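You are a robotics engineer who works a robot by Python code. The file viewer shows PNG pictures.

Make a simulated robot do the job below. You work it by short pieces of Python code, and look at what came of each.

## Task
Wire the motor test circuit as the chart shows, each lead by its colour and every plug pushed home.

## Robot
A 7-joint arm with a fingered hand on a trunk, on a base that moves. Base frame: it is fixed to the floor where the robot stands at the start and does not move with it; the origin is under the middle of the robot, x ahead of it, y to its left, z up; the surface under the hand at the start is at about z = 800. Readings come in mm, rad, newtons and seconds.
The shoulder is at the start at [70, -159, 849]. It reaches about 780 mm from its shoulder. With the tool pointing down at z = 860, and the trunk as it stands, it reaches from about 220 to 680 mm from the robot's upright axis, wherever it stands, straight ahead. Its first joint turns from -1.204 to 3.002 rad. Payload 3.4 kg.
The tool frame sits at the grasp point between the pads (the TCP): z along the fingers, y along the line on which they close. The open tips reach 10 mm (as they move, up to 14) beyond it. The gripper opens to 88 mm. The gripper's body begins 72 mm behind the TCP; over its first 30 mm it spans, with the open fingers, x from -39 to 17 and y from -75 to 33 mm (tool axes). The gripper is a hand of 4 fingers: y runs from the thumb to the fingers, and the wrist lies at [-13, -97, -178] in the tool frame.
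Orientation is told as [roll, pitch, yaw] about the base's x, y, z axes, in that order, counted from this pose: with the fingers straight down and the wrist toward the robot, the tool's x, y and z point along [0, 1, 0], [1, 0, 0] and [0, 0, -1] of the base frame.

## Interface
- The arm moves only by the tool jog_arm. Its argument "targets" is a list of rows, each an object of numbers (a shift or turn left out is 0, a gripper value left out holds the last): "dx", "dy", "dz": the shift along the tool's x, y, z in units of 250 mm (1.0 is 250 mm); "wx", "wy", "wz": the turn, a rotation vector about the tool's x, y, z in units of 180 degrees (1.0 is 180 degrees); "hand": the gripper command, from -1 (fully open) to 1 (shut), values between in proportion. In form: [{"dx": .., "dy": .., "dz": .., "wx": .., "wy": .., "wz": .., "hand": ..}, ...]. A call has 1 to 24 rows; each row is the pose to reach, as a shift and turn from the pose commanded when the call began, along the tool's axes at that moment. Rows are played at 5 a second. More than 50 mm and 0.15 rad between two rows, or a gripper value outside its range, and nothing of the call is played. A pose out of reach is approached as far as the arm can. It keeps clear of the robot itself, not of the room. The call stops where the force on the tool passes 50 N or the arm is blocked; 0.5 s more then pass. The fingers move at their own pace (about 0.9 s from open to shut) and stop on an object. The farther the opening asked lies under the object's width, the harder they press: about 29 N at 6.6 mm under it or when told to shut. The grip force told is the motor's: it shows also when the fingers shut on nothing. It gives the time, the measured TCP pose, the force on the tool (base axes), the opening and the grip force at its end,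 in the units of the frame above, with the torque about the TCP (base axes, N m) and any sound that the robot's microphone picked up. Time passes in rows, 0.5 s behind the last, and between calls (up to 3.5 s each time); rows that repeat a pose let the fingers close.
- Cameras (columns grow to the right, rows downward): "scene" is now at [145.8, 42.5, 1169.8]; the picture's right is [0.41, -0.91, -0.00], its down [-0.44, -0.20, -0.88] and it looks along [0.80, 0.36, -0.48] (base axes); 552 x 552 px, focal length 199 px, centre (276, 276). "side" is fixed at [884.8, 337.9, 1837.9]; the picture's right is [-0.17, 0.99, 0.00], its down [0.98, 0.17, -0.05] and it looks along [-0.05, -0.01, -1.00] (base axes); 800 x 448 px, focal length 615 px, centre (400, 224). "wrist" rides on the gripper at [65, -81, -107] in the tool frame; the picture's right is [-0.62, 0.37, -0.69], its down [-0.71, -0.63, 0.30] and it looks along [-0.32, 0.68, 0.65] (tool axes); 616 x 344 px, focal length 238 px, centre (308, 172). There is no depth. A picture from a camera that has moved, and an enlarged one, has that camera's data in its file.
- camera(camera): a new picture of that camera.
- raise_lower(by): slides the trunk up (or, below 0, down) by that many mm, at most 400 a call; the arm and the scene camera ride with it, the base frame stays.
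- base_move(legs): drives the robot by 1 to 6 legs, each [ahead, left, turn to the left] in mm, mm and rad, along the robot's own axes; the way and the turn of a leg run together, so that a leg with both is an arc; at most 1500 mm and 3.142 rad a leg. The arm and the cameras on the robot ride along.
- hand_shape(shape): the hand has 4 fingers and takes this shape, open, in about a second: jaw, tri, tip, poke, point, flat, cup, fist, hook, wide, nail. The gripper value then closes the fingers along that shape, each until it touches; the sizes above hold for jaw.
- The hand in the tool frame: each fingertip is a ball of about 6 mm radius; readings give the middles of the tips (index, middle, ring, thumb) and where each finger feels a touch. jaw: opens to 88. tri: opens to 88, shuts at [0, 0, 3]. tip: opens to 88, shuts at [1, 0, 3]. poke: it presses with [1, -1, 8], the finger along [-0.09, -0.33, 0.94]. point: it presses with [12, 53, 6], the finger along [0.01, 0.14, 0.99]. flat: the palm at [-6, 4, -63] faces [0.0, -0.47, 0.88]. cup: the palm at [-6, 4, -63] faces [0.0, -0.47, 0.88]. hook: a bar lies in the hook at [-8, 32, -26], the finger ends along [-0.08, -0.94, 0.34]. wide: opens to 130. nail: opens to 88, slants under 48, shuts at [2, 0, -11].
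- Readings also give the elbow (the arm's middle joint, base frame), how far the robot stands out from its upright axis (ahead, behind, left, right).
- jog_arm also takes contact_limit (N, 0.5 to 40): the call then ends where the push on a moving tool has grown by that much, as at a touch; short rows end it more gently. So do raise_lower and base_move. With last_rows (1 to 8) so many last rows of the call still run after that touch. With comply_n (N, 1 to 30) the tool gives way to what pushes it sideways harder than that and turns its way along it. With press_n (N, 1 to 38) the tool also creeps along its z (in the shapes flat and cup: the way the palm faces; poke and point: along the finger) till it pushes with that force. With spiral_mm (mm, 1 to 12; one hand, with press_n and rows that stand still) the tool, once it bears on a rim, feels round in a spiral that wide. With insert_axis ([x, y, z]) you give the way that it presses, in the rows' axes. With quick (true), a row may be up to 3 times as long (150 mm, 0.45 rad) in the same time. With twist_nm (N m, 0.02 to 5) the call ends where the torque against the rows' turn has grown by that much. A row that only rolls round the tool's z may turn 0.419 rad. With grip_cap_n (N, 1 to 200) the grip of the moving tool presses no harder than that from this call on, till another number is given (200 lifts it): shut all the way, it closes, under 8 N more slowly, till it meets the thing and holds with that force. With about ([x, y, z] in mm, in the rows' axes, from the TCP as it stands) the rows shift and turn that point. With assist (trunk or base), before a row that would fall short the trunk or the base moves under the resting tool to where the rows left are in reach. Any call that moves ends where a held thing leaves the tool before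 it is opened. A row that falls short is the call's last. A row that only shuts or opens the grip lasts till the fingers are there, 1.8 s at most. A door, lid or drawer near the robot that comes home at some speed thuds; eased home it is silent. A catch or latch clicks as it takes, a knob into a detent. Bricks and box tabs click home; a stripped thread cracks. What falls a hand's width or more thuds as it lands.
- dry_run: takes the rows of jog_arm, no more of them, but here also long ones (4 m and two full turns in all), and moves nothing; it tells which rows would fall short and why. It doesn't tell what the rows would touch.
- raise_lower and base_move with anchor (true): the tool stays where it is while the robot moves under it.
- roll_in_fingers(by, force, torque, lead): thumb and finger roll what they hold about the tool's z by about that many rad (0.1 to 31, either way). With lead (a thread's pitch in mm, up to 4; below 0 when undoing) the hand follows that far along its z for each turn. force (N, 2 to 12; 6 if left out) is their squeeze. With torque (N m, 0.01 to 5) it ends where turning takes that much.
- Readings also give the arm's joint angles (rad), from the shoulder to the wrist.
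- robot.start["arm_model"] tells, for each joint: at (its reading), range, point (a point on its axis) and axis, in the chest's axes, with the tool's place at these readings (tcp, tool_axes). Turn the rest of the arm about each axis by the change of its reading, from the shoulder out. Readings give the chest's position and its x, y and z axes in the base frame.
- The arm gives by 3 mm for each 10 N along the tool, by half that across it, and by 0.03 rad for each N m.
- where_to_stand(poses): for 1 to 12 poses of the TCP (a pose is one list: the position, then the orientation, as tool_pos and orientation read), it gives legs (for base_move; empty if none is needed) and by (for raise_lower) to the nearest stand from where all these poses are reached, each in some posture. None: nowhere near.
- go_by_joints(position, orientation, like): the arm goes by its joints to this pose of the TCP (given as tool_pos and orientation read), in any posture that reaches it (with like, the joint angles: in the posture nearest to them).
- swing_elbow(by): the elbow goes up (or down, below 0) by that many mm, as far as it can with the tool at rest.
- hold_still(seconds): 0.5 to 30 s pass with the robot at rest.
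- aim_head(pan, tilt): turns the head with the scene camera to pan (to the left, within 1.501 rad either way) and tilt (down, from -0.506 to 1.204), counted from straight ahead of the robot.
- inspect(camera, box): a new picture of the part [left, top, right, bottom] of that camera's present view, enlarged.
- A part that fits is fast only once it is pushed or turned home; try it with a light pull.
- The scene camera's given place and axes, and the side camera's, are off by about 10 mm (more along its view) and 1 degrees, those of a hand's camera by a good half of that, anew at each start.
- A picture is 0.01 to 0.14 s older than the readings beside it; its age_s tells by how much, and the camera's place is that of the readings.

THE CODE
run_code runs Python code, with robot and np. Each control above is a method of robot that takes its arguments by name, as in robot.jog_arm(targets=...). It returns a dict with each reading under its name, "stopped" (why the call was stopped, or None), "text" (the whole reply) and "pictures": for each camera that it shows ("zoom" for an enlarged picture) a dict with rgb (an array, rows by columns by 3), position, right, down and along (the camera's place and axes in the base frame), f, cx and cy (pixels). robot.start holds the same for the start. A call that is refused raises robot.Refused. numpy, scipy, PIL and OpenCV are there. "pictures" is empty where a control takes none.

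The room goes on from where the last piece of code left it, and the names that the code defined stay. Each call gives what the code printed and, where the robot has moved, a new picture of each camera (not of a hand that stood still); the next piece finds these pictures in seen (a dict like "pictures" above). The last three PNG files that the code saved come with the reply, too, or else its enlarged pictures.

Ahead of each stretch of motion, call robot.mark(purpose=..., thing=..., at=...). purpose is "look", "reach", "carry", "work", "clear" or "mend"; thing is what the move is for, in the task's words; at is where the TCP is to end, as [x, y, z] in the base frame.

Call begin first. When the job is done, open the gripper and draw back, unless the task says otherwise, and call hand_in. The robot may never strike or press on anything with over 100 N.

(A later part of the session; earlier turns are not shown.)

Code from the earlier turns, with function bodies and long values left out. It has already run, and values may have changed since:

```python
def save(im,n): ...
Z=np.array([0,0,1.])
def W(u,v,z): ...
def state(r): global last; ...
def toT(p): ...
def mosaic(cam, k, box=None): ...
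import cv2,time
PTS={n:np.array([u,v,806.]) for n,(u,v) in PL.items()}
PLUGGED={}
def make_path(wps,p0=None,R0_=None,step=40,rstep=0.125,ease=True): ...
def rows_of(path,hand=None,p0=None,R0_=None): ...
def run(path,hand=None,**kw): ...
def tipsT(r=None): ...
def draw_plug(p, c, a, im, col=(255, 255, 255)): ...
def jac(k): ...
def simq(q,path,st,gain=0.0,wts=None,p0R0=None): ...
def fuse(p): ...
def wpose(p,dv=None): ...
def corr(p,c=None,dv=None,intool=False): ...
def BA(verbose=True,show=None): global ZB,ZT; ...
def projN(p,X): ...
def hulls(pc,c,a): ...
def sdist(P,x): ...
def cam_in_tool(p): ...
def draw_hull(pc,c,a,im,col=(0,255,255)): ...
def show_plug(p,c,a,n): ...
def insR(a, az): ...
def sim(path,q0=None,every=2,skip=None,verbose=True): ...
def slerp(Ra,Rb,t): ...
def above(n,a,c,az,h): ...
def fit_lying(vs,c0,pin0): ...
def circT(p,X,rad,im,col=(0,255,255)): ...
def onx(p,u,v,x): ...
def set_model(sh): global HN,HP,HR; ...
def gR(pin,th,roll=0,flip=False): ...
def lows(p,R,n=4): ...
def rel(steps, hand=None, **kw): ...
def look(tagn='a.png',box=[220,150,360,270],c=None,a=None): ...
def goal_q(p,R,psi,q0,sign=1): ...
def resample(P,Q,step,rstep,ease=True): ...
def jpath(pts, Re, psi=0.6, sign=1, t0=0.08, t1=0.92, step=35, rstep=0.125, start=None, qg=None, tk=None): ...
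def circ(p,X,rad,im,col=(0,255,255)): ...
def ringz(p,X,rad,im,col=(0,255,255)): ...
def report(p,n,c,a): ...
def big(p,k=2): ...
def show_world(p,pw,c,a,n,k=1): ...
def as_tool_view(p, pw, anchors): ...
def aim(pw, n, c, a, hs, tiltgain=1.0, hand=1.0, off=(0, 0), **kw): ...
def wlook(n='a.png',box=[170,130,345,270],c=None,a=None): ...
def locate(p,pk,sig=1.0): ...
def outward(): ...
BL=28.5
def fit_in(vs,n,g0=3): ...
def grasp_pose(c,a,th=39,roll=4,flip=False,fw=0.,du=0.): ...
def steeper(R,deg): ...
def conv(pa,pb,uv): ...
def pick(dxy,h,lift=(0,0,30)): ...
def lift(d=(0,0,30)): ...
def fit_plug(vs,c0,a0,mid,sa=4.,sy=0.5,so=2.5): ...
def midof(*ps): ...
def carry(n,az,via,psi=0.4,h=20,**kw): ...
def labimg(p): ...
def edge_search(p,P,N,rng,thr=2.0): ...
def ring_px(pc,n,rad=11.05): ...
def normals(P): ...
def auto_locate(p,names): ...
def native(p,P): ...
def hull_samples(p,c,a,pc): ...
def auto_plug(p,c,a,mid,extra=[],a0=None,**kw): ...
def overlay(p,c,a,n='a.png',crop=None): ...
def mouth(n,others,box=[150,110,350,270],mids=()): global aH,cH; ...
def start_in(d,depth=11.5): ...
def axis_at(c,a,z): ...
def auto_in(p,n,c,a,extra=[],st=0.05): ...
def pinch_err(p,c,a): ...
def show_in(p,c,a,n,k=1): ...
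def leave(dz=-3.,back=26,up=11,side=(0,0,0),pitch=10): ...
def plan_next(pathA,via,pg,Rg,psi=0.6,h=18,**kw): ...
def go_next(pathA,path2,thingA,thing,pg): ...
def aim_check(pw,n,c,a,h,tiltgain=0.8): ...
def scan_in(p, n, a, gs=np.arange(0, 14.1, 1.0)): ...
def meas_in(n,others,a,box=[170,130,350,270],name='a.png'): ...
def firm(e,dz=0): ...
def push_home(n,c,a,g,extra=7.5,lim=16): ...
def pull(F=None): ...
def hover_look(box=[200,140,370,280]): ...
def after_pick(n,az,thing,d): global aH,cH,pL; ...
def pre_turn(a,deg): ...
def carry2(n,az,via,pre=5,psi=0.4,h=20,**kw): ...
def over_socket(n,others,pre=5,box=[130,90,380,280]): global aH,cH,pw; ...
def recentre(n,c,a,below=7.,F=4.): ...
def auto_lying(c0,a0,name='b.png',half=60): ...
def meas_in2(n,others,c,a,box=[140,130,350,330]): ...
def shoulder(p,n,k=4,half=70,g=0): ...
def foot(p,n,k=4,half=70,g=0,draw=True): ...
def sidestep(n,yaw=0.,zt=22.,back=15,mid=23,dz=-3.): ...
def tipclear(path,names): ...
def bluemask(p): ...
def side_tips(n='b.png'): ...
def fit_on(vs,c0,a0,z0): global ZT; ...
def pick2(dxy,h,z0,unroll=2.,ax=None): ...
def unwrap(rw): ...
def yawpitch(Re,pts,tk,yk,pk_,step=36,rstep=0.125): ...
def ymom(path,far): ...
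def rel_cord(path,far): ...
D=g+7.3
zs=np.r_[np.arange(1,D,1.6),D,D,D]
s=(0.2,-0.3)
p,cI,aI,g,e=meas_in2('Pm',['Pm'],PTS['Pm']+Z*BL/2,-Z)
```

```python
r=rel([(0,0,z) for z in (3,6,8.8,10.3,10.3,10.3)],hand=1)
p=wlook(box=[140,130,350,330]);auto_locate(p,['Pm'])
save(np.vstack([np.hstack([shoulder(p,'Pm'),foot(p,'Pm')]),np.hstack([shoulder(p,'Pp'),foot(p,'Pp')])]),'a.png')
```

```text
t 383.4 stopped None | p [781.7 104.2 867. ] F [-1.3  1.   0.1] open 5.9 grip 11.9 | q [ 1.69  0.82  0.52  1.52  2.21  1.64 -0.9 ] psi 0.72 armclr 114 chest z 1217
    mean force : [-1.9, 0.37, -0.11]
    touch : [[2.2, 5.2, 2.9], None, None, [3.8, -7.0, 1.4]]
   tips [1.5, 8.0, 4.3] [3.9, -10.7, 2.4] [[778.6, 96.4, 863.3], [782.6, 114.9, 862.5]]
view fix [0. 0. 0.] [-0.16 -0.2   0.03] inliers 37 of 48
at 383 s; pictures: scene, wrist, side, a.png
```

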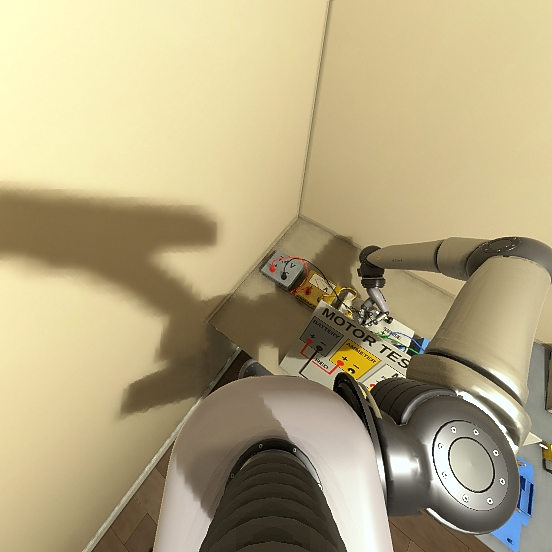

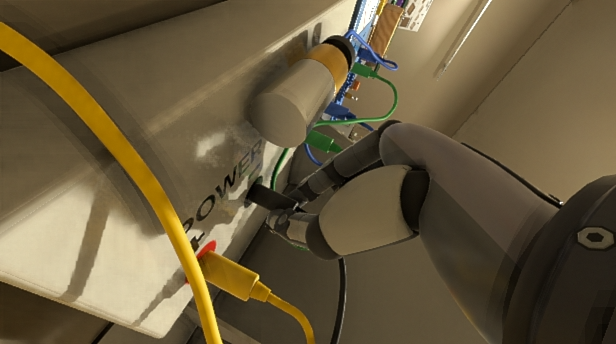

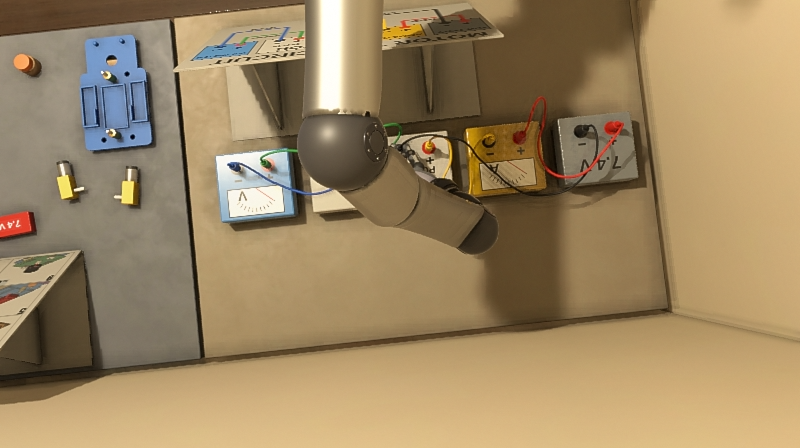

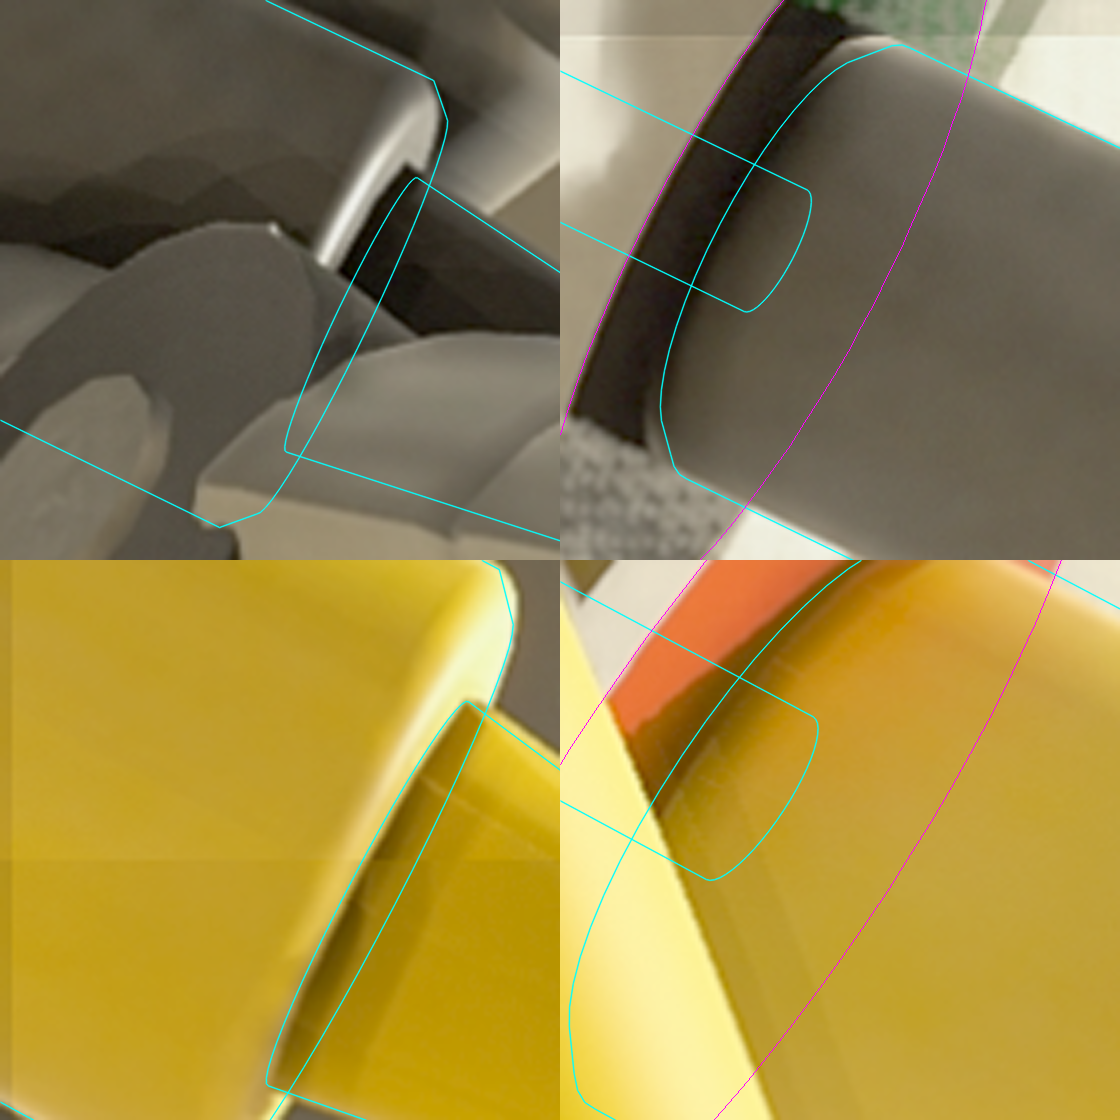

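```python
PLUGGED['Pm']='k'
pa,Ra=state(last)
pathA,p1,R1=leave(dz=-2.5,up=20,back=24)
R2=steeper(Ra,28)
pathB=make_path([(np.array([828,104,935.]),steeper(Ra,17)),(np.array([880,110,1010.]),R2)],p1,R1,step=32)
qs=sim(pathA+pathB,skip='Pm',every=1)
print(robot.dry_run(targets=rows_of(pathA+pathB))['text'][:200])
```

```text
0 [782. 104. 864.] [ 1.68  0.81  0.52  1.52  2.21  1.64 -0.9 ] psi 0.72 arm 113 env 88 thIP low 12 thIP lim 0.37 err 0.0 dq 0.00
1 [782. 104. 864.] [ 1.68  0.81  0.52  1.52  2.21  1.64 -0.9 ] psi 0.72 arm 113 env 88 thIP low 12 thIP lim 0.37 err 0.0 dq 0.00
2 [786. 104. 866.] [ 1.69  0.81  0.52  1.53  2.2   1.63 -0.88] psi 0.72 arm 115 env 92 thIP low 14 thIP lim 0.38 err 0.0 dq 0.02
3 [795. 103. 874.] [ 1.76  0.83  0.5   1.57  2.16  1.62 -0.83] psi 0.74 arm 119 env 102 thIP low 21 PIP lim 0.39 err 0.1 dq 0.06
4 [806. 103. 887.] [ 1.84  0.86  0.48  1.63  2.12  1.61 -0.76] psi 0.77 arm 122 env 116 thIP low 25 DIP lim 0.40 err 0.1 dq 0.08
5 [811. 103. 899.] [ 1.9   0.88  0.47  1.66  2.11  1.62 -0.74] psi 0.79 arm 122 env 123 thIP low 32 DIP lim 0.38 err 0.0 dq 0.06
6 [822. 104. 923.] [ 2.    0.91  0.45  1.71  2.08  1.66 -0.69] psi 0.83 arm 119 env 121 cam low 52 DIP lim 0.35 err 0.1 dq 0.11
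7 [835. 105. 947.] [ 2.1   0.93  0.44  1.73  2.06  1.7  -0.66] psi 0.87 arm 115 env 111 cam low 75 DIP lim 0.31 err 0.1 dq 0.09
8 [849. 106. 969.] [ 2.18  0.94  0.43  1.74  2.04  1.74 -0.64] psi 0.89 arm 110 env 100 cam low 97 DIP lim 0.27 err 0.1 dq 0.08
9 [864. 108. 991.] [ 2.24  0.94  0.43  1.73  2.03  1.78 -0.63] psi 0.91 arm 103 env 88 cam low 119 DIP lim 0.23 err 0.1 dq 0.06
10 [ 875.  109. 1004.] [ 2.27  0.93  0.43  1.71  2.02  1.8  -0.63] psi 0.92 arm 98 env 79 cam low 134 DIP lim 0.21 err 0.1 dq 0.03
11 [ 880.  110. 1010.] [ 2.29  0.93  0.44  1.7   2.02  1.81 -0.63] psi 0.92 arm 96 env 75 cam low 141 DIP lim 0.20 err 0.0 dq 0.01
n 12 min arm 96 env 75 low 12 lim 0.20 | max err 0.1 dq 0.11 end [ 2.29  0.93  0.44  1.7   2.02  1.81 -0.63] psi 0.92 arm 96 env 75 cam low 141 DIP
every row is in reach
fingertips at the last pose, as now bent (base frame): [[821.0, 333.0, 1007.0], [835.0, 346.0, 1058.0], [825.0, 345.0, 1070.0], [821.0, 352.0, 1008.0]]
at 383 s; pictures: scene, wrist, side
```

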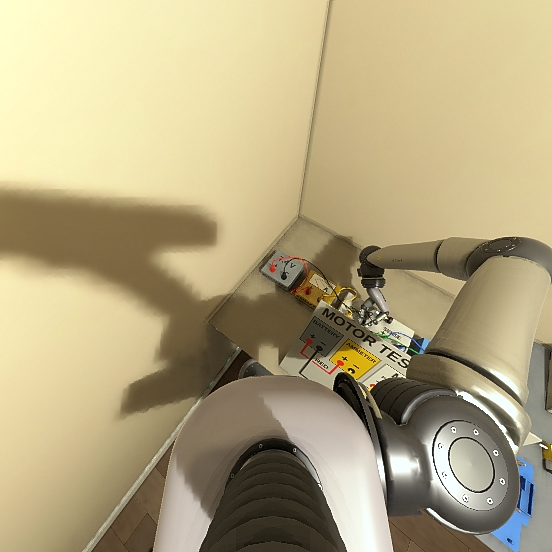

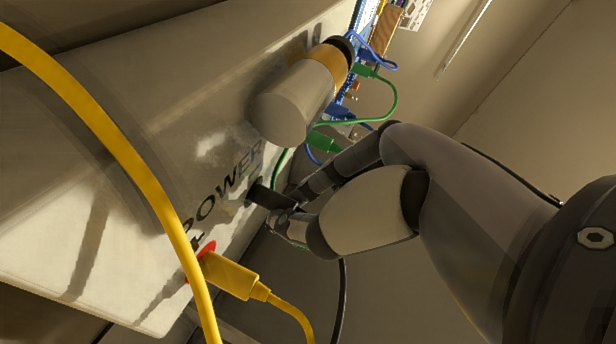

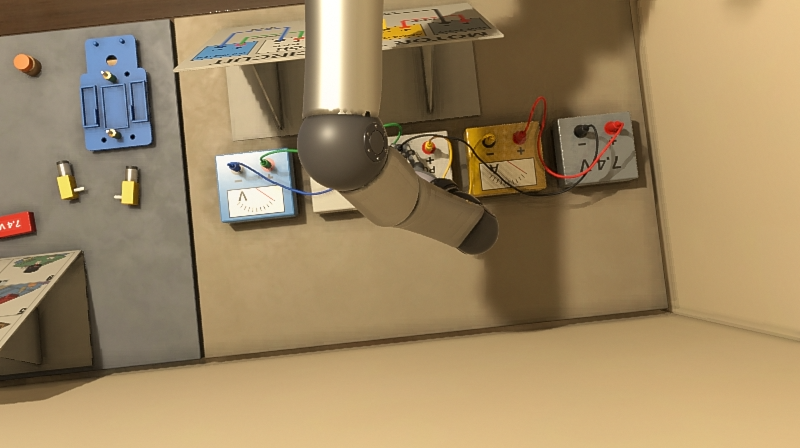

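```python
path=pathA+pathB
hand=[0.58]*8+[0.1,-0.5,-1,-1];hand=hand[:len(path)]
robot.mark(purpose='clear',thing='black lead plug in motor power minus',at=list(W(*path[-1][0])))
r=run(path,hand=hand)
p=mosaic('wrist',4,[0,0,616,344]);save(p['rgb'],'a.png')
z=robot.inspect(camera='side',box=[200,60,660,260])['pictures']['zoom'];save(z['rgb'],'b.png')
```

```text
t 386.5 stopped None | p [ 880.5  108.6 1012.5] F [ 0.2 -0.7 -0.2] open 79.1 grip 0.0 | q [ 2.33  0.88  0.36  1.7   2.05  1.77 -0.66] psi 0.86 armclr 93 chest z 1217
at 404 s; pictures: scene, wrist, side, b.png
```

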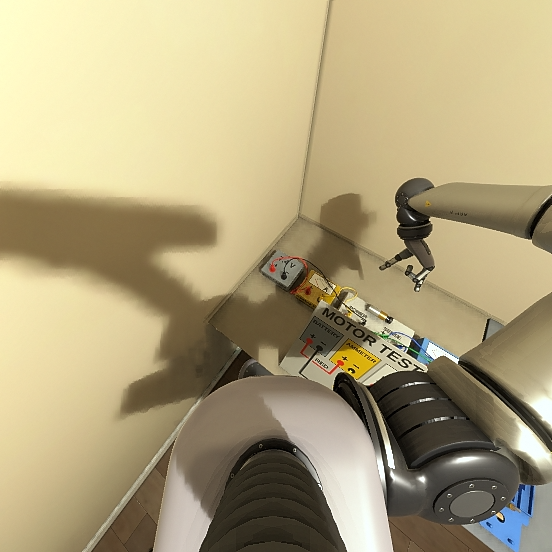

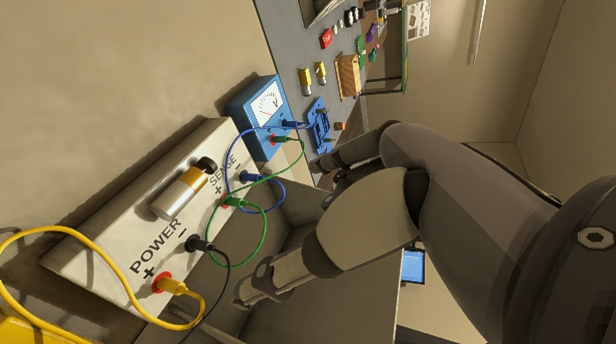

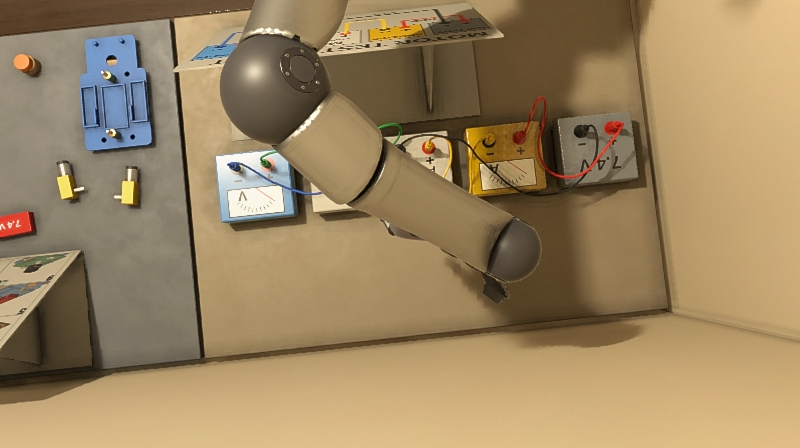

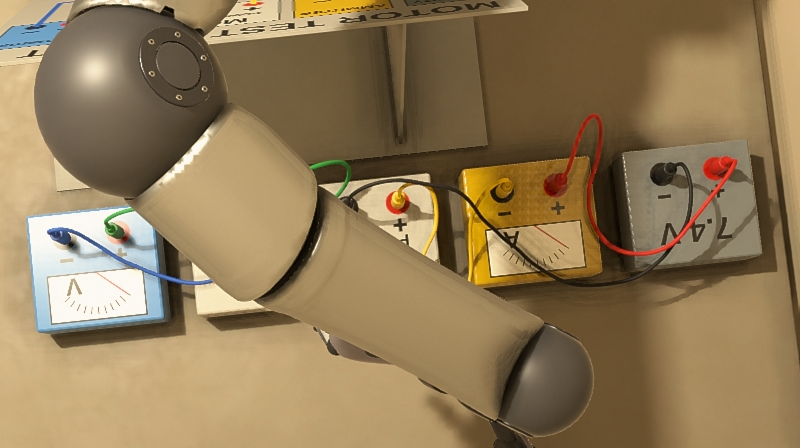

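```python
p=wlook('a.png',box=[130,100,340,320])
auto_locate(p,['Pp','Pm','Sp','Sm'])
pc=corr(p);im=p['rgb'].copy()
for n in ('Pp','Pm','Sp','Sm','Vp','Vm'): draw_hull(pc,PTS[n]+Z*BL/2,-Z,im)
save(im,'a.png')
tiles=[shoulder(p,n,k=3,half=60) for n in ('Pp','Pm','Sp','Sm','Vp','Vm')]
save(np.vstack([np.hstack(tiles[:3]),np.hstack(tiles[3:])]),'b.png')
z=robot.inspect(camera='scene',box=[250,235,450,435])['pictures']['zoom'];save(cv2.resize(z['rgb'],None,fx=2,fy=2,interpolation=cv2.INTER_CUBIC),'c.png')
```

```text
view fix [-0.08  0.01 -0.05] [ 0.06 -0.26  0.54] inliers 137 of 192
at 416 s; pictures: a.png, b.png, c.png
```

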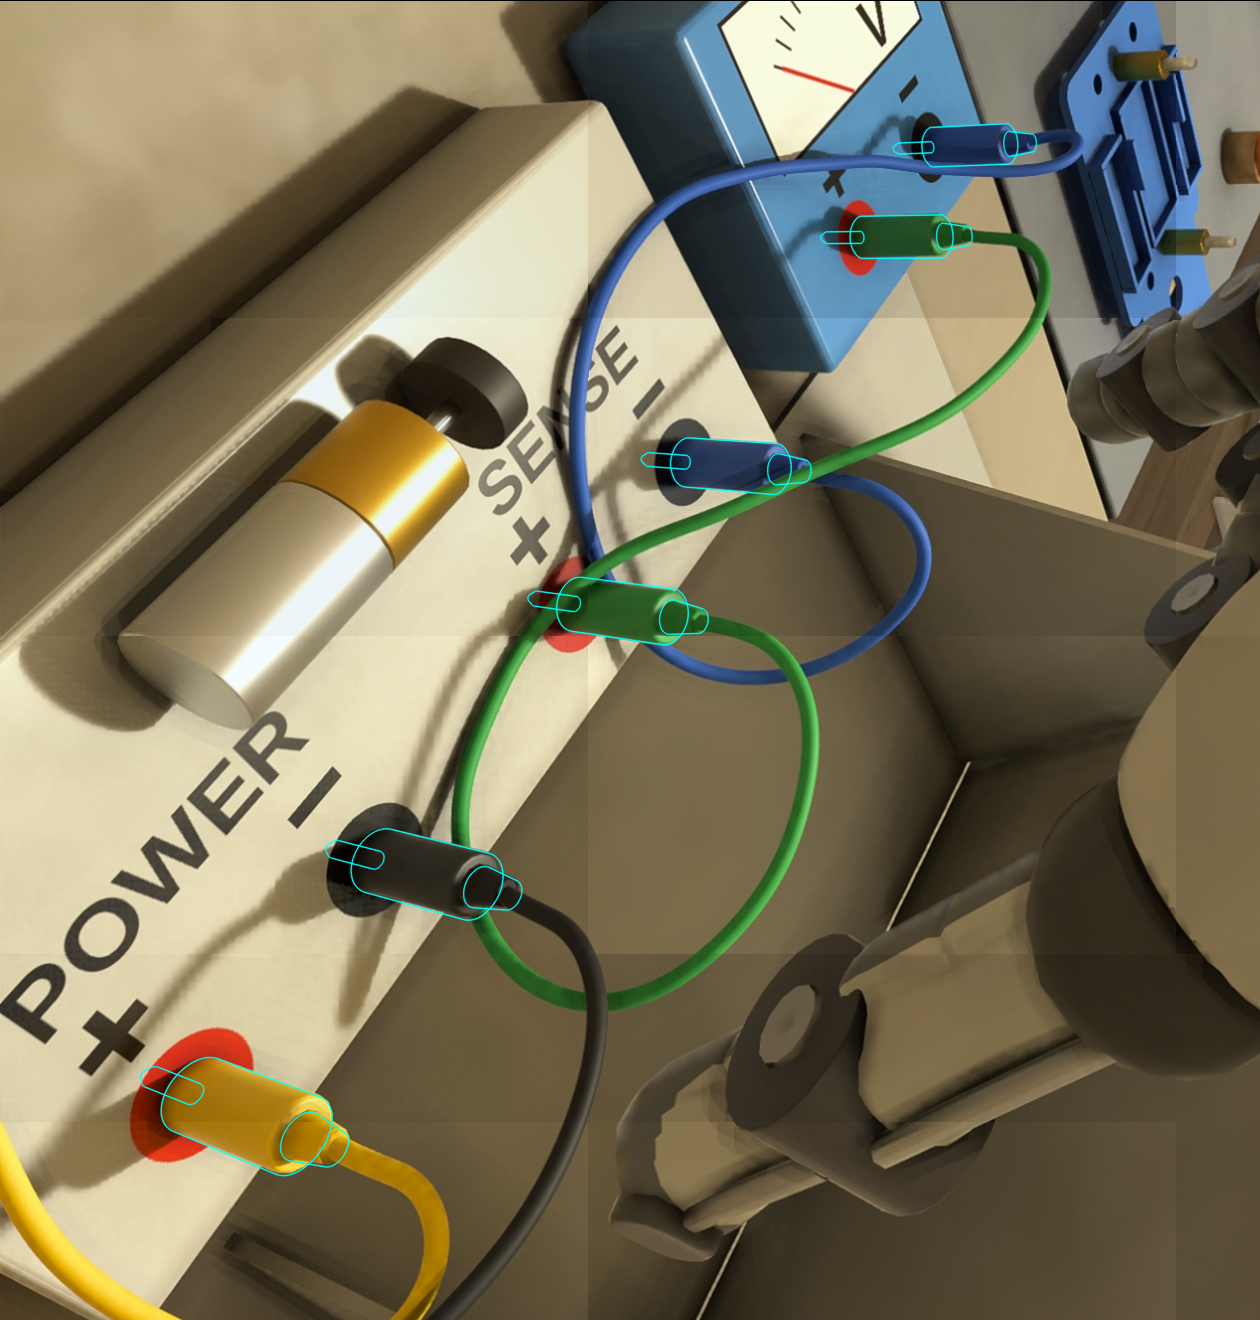

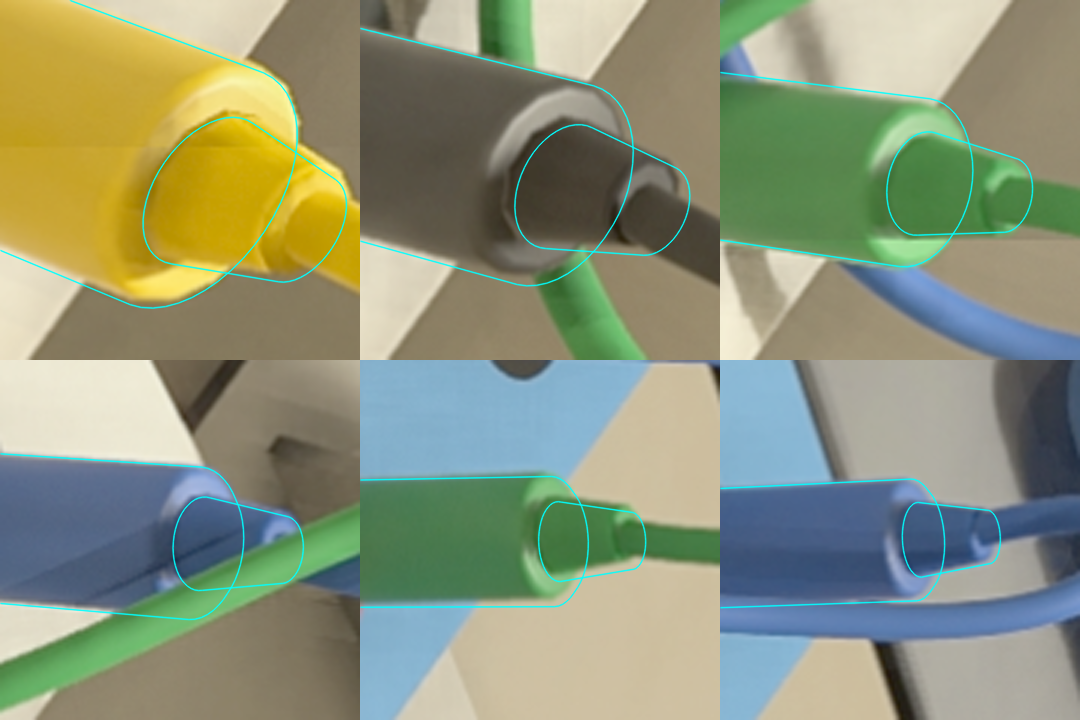

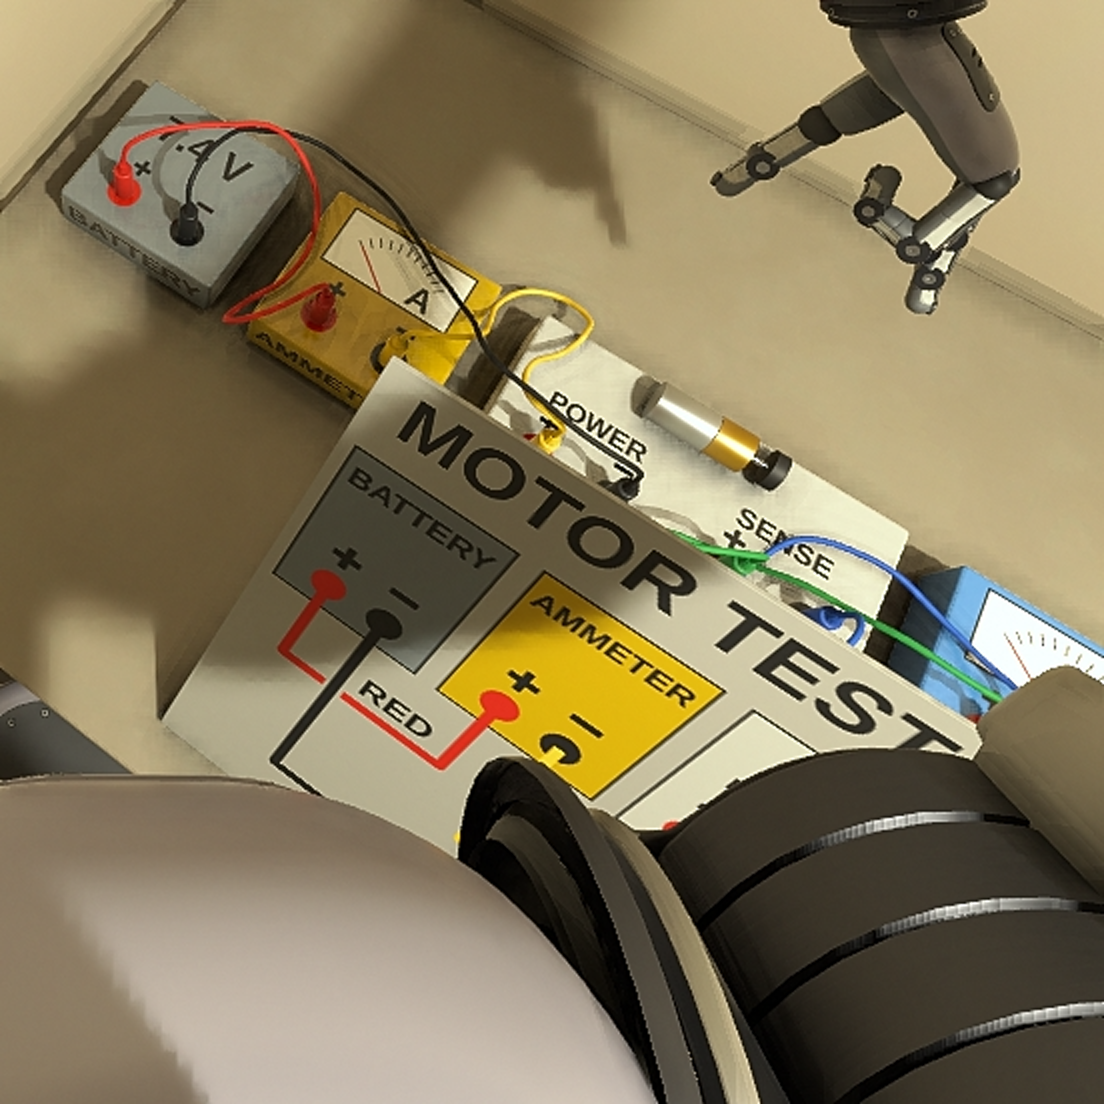

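Request:
hand_in()

```text
Handed in.
```

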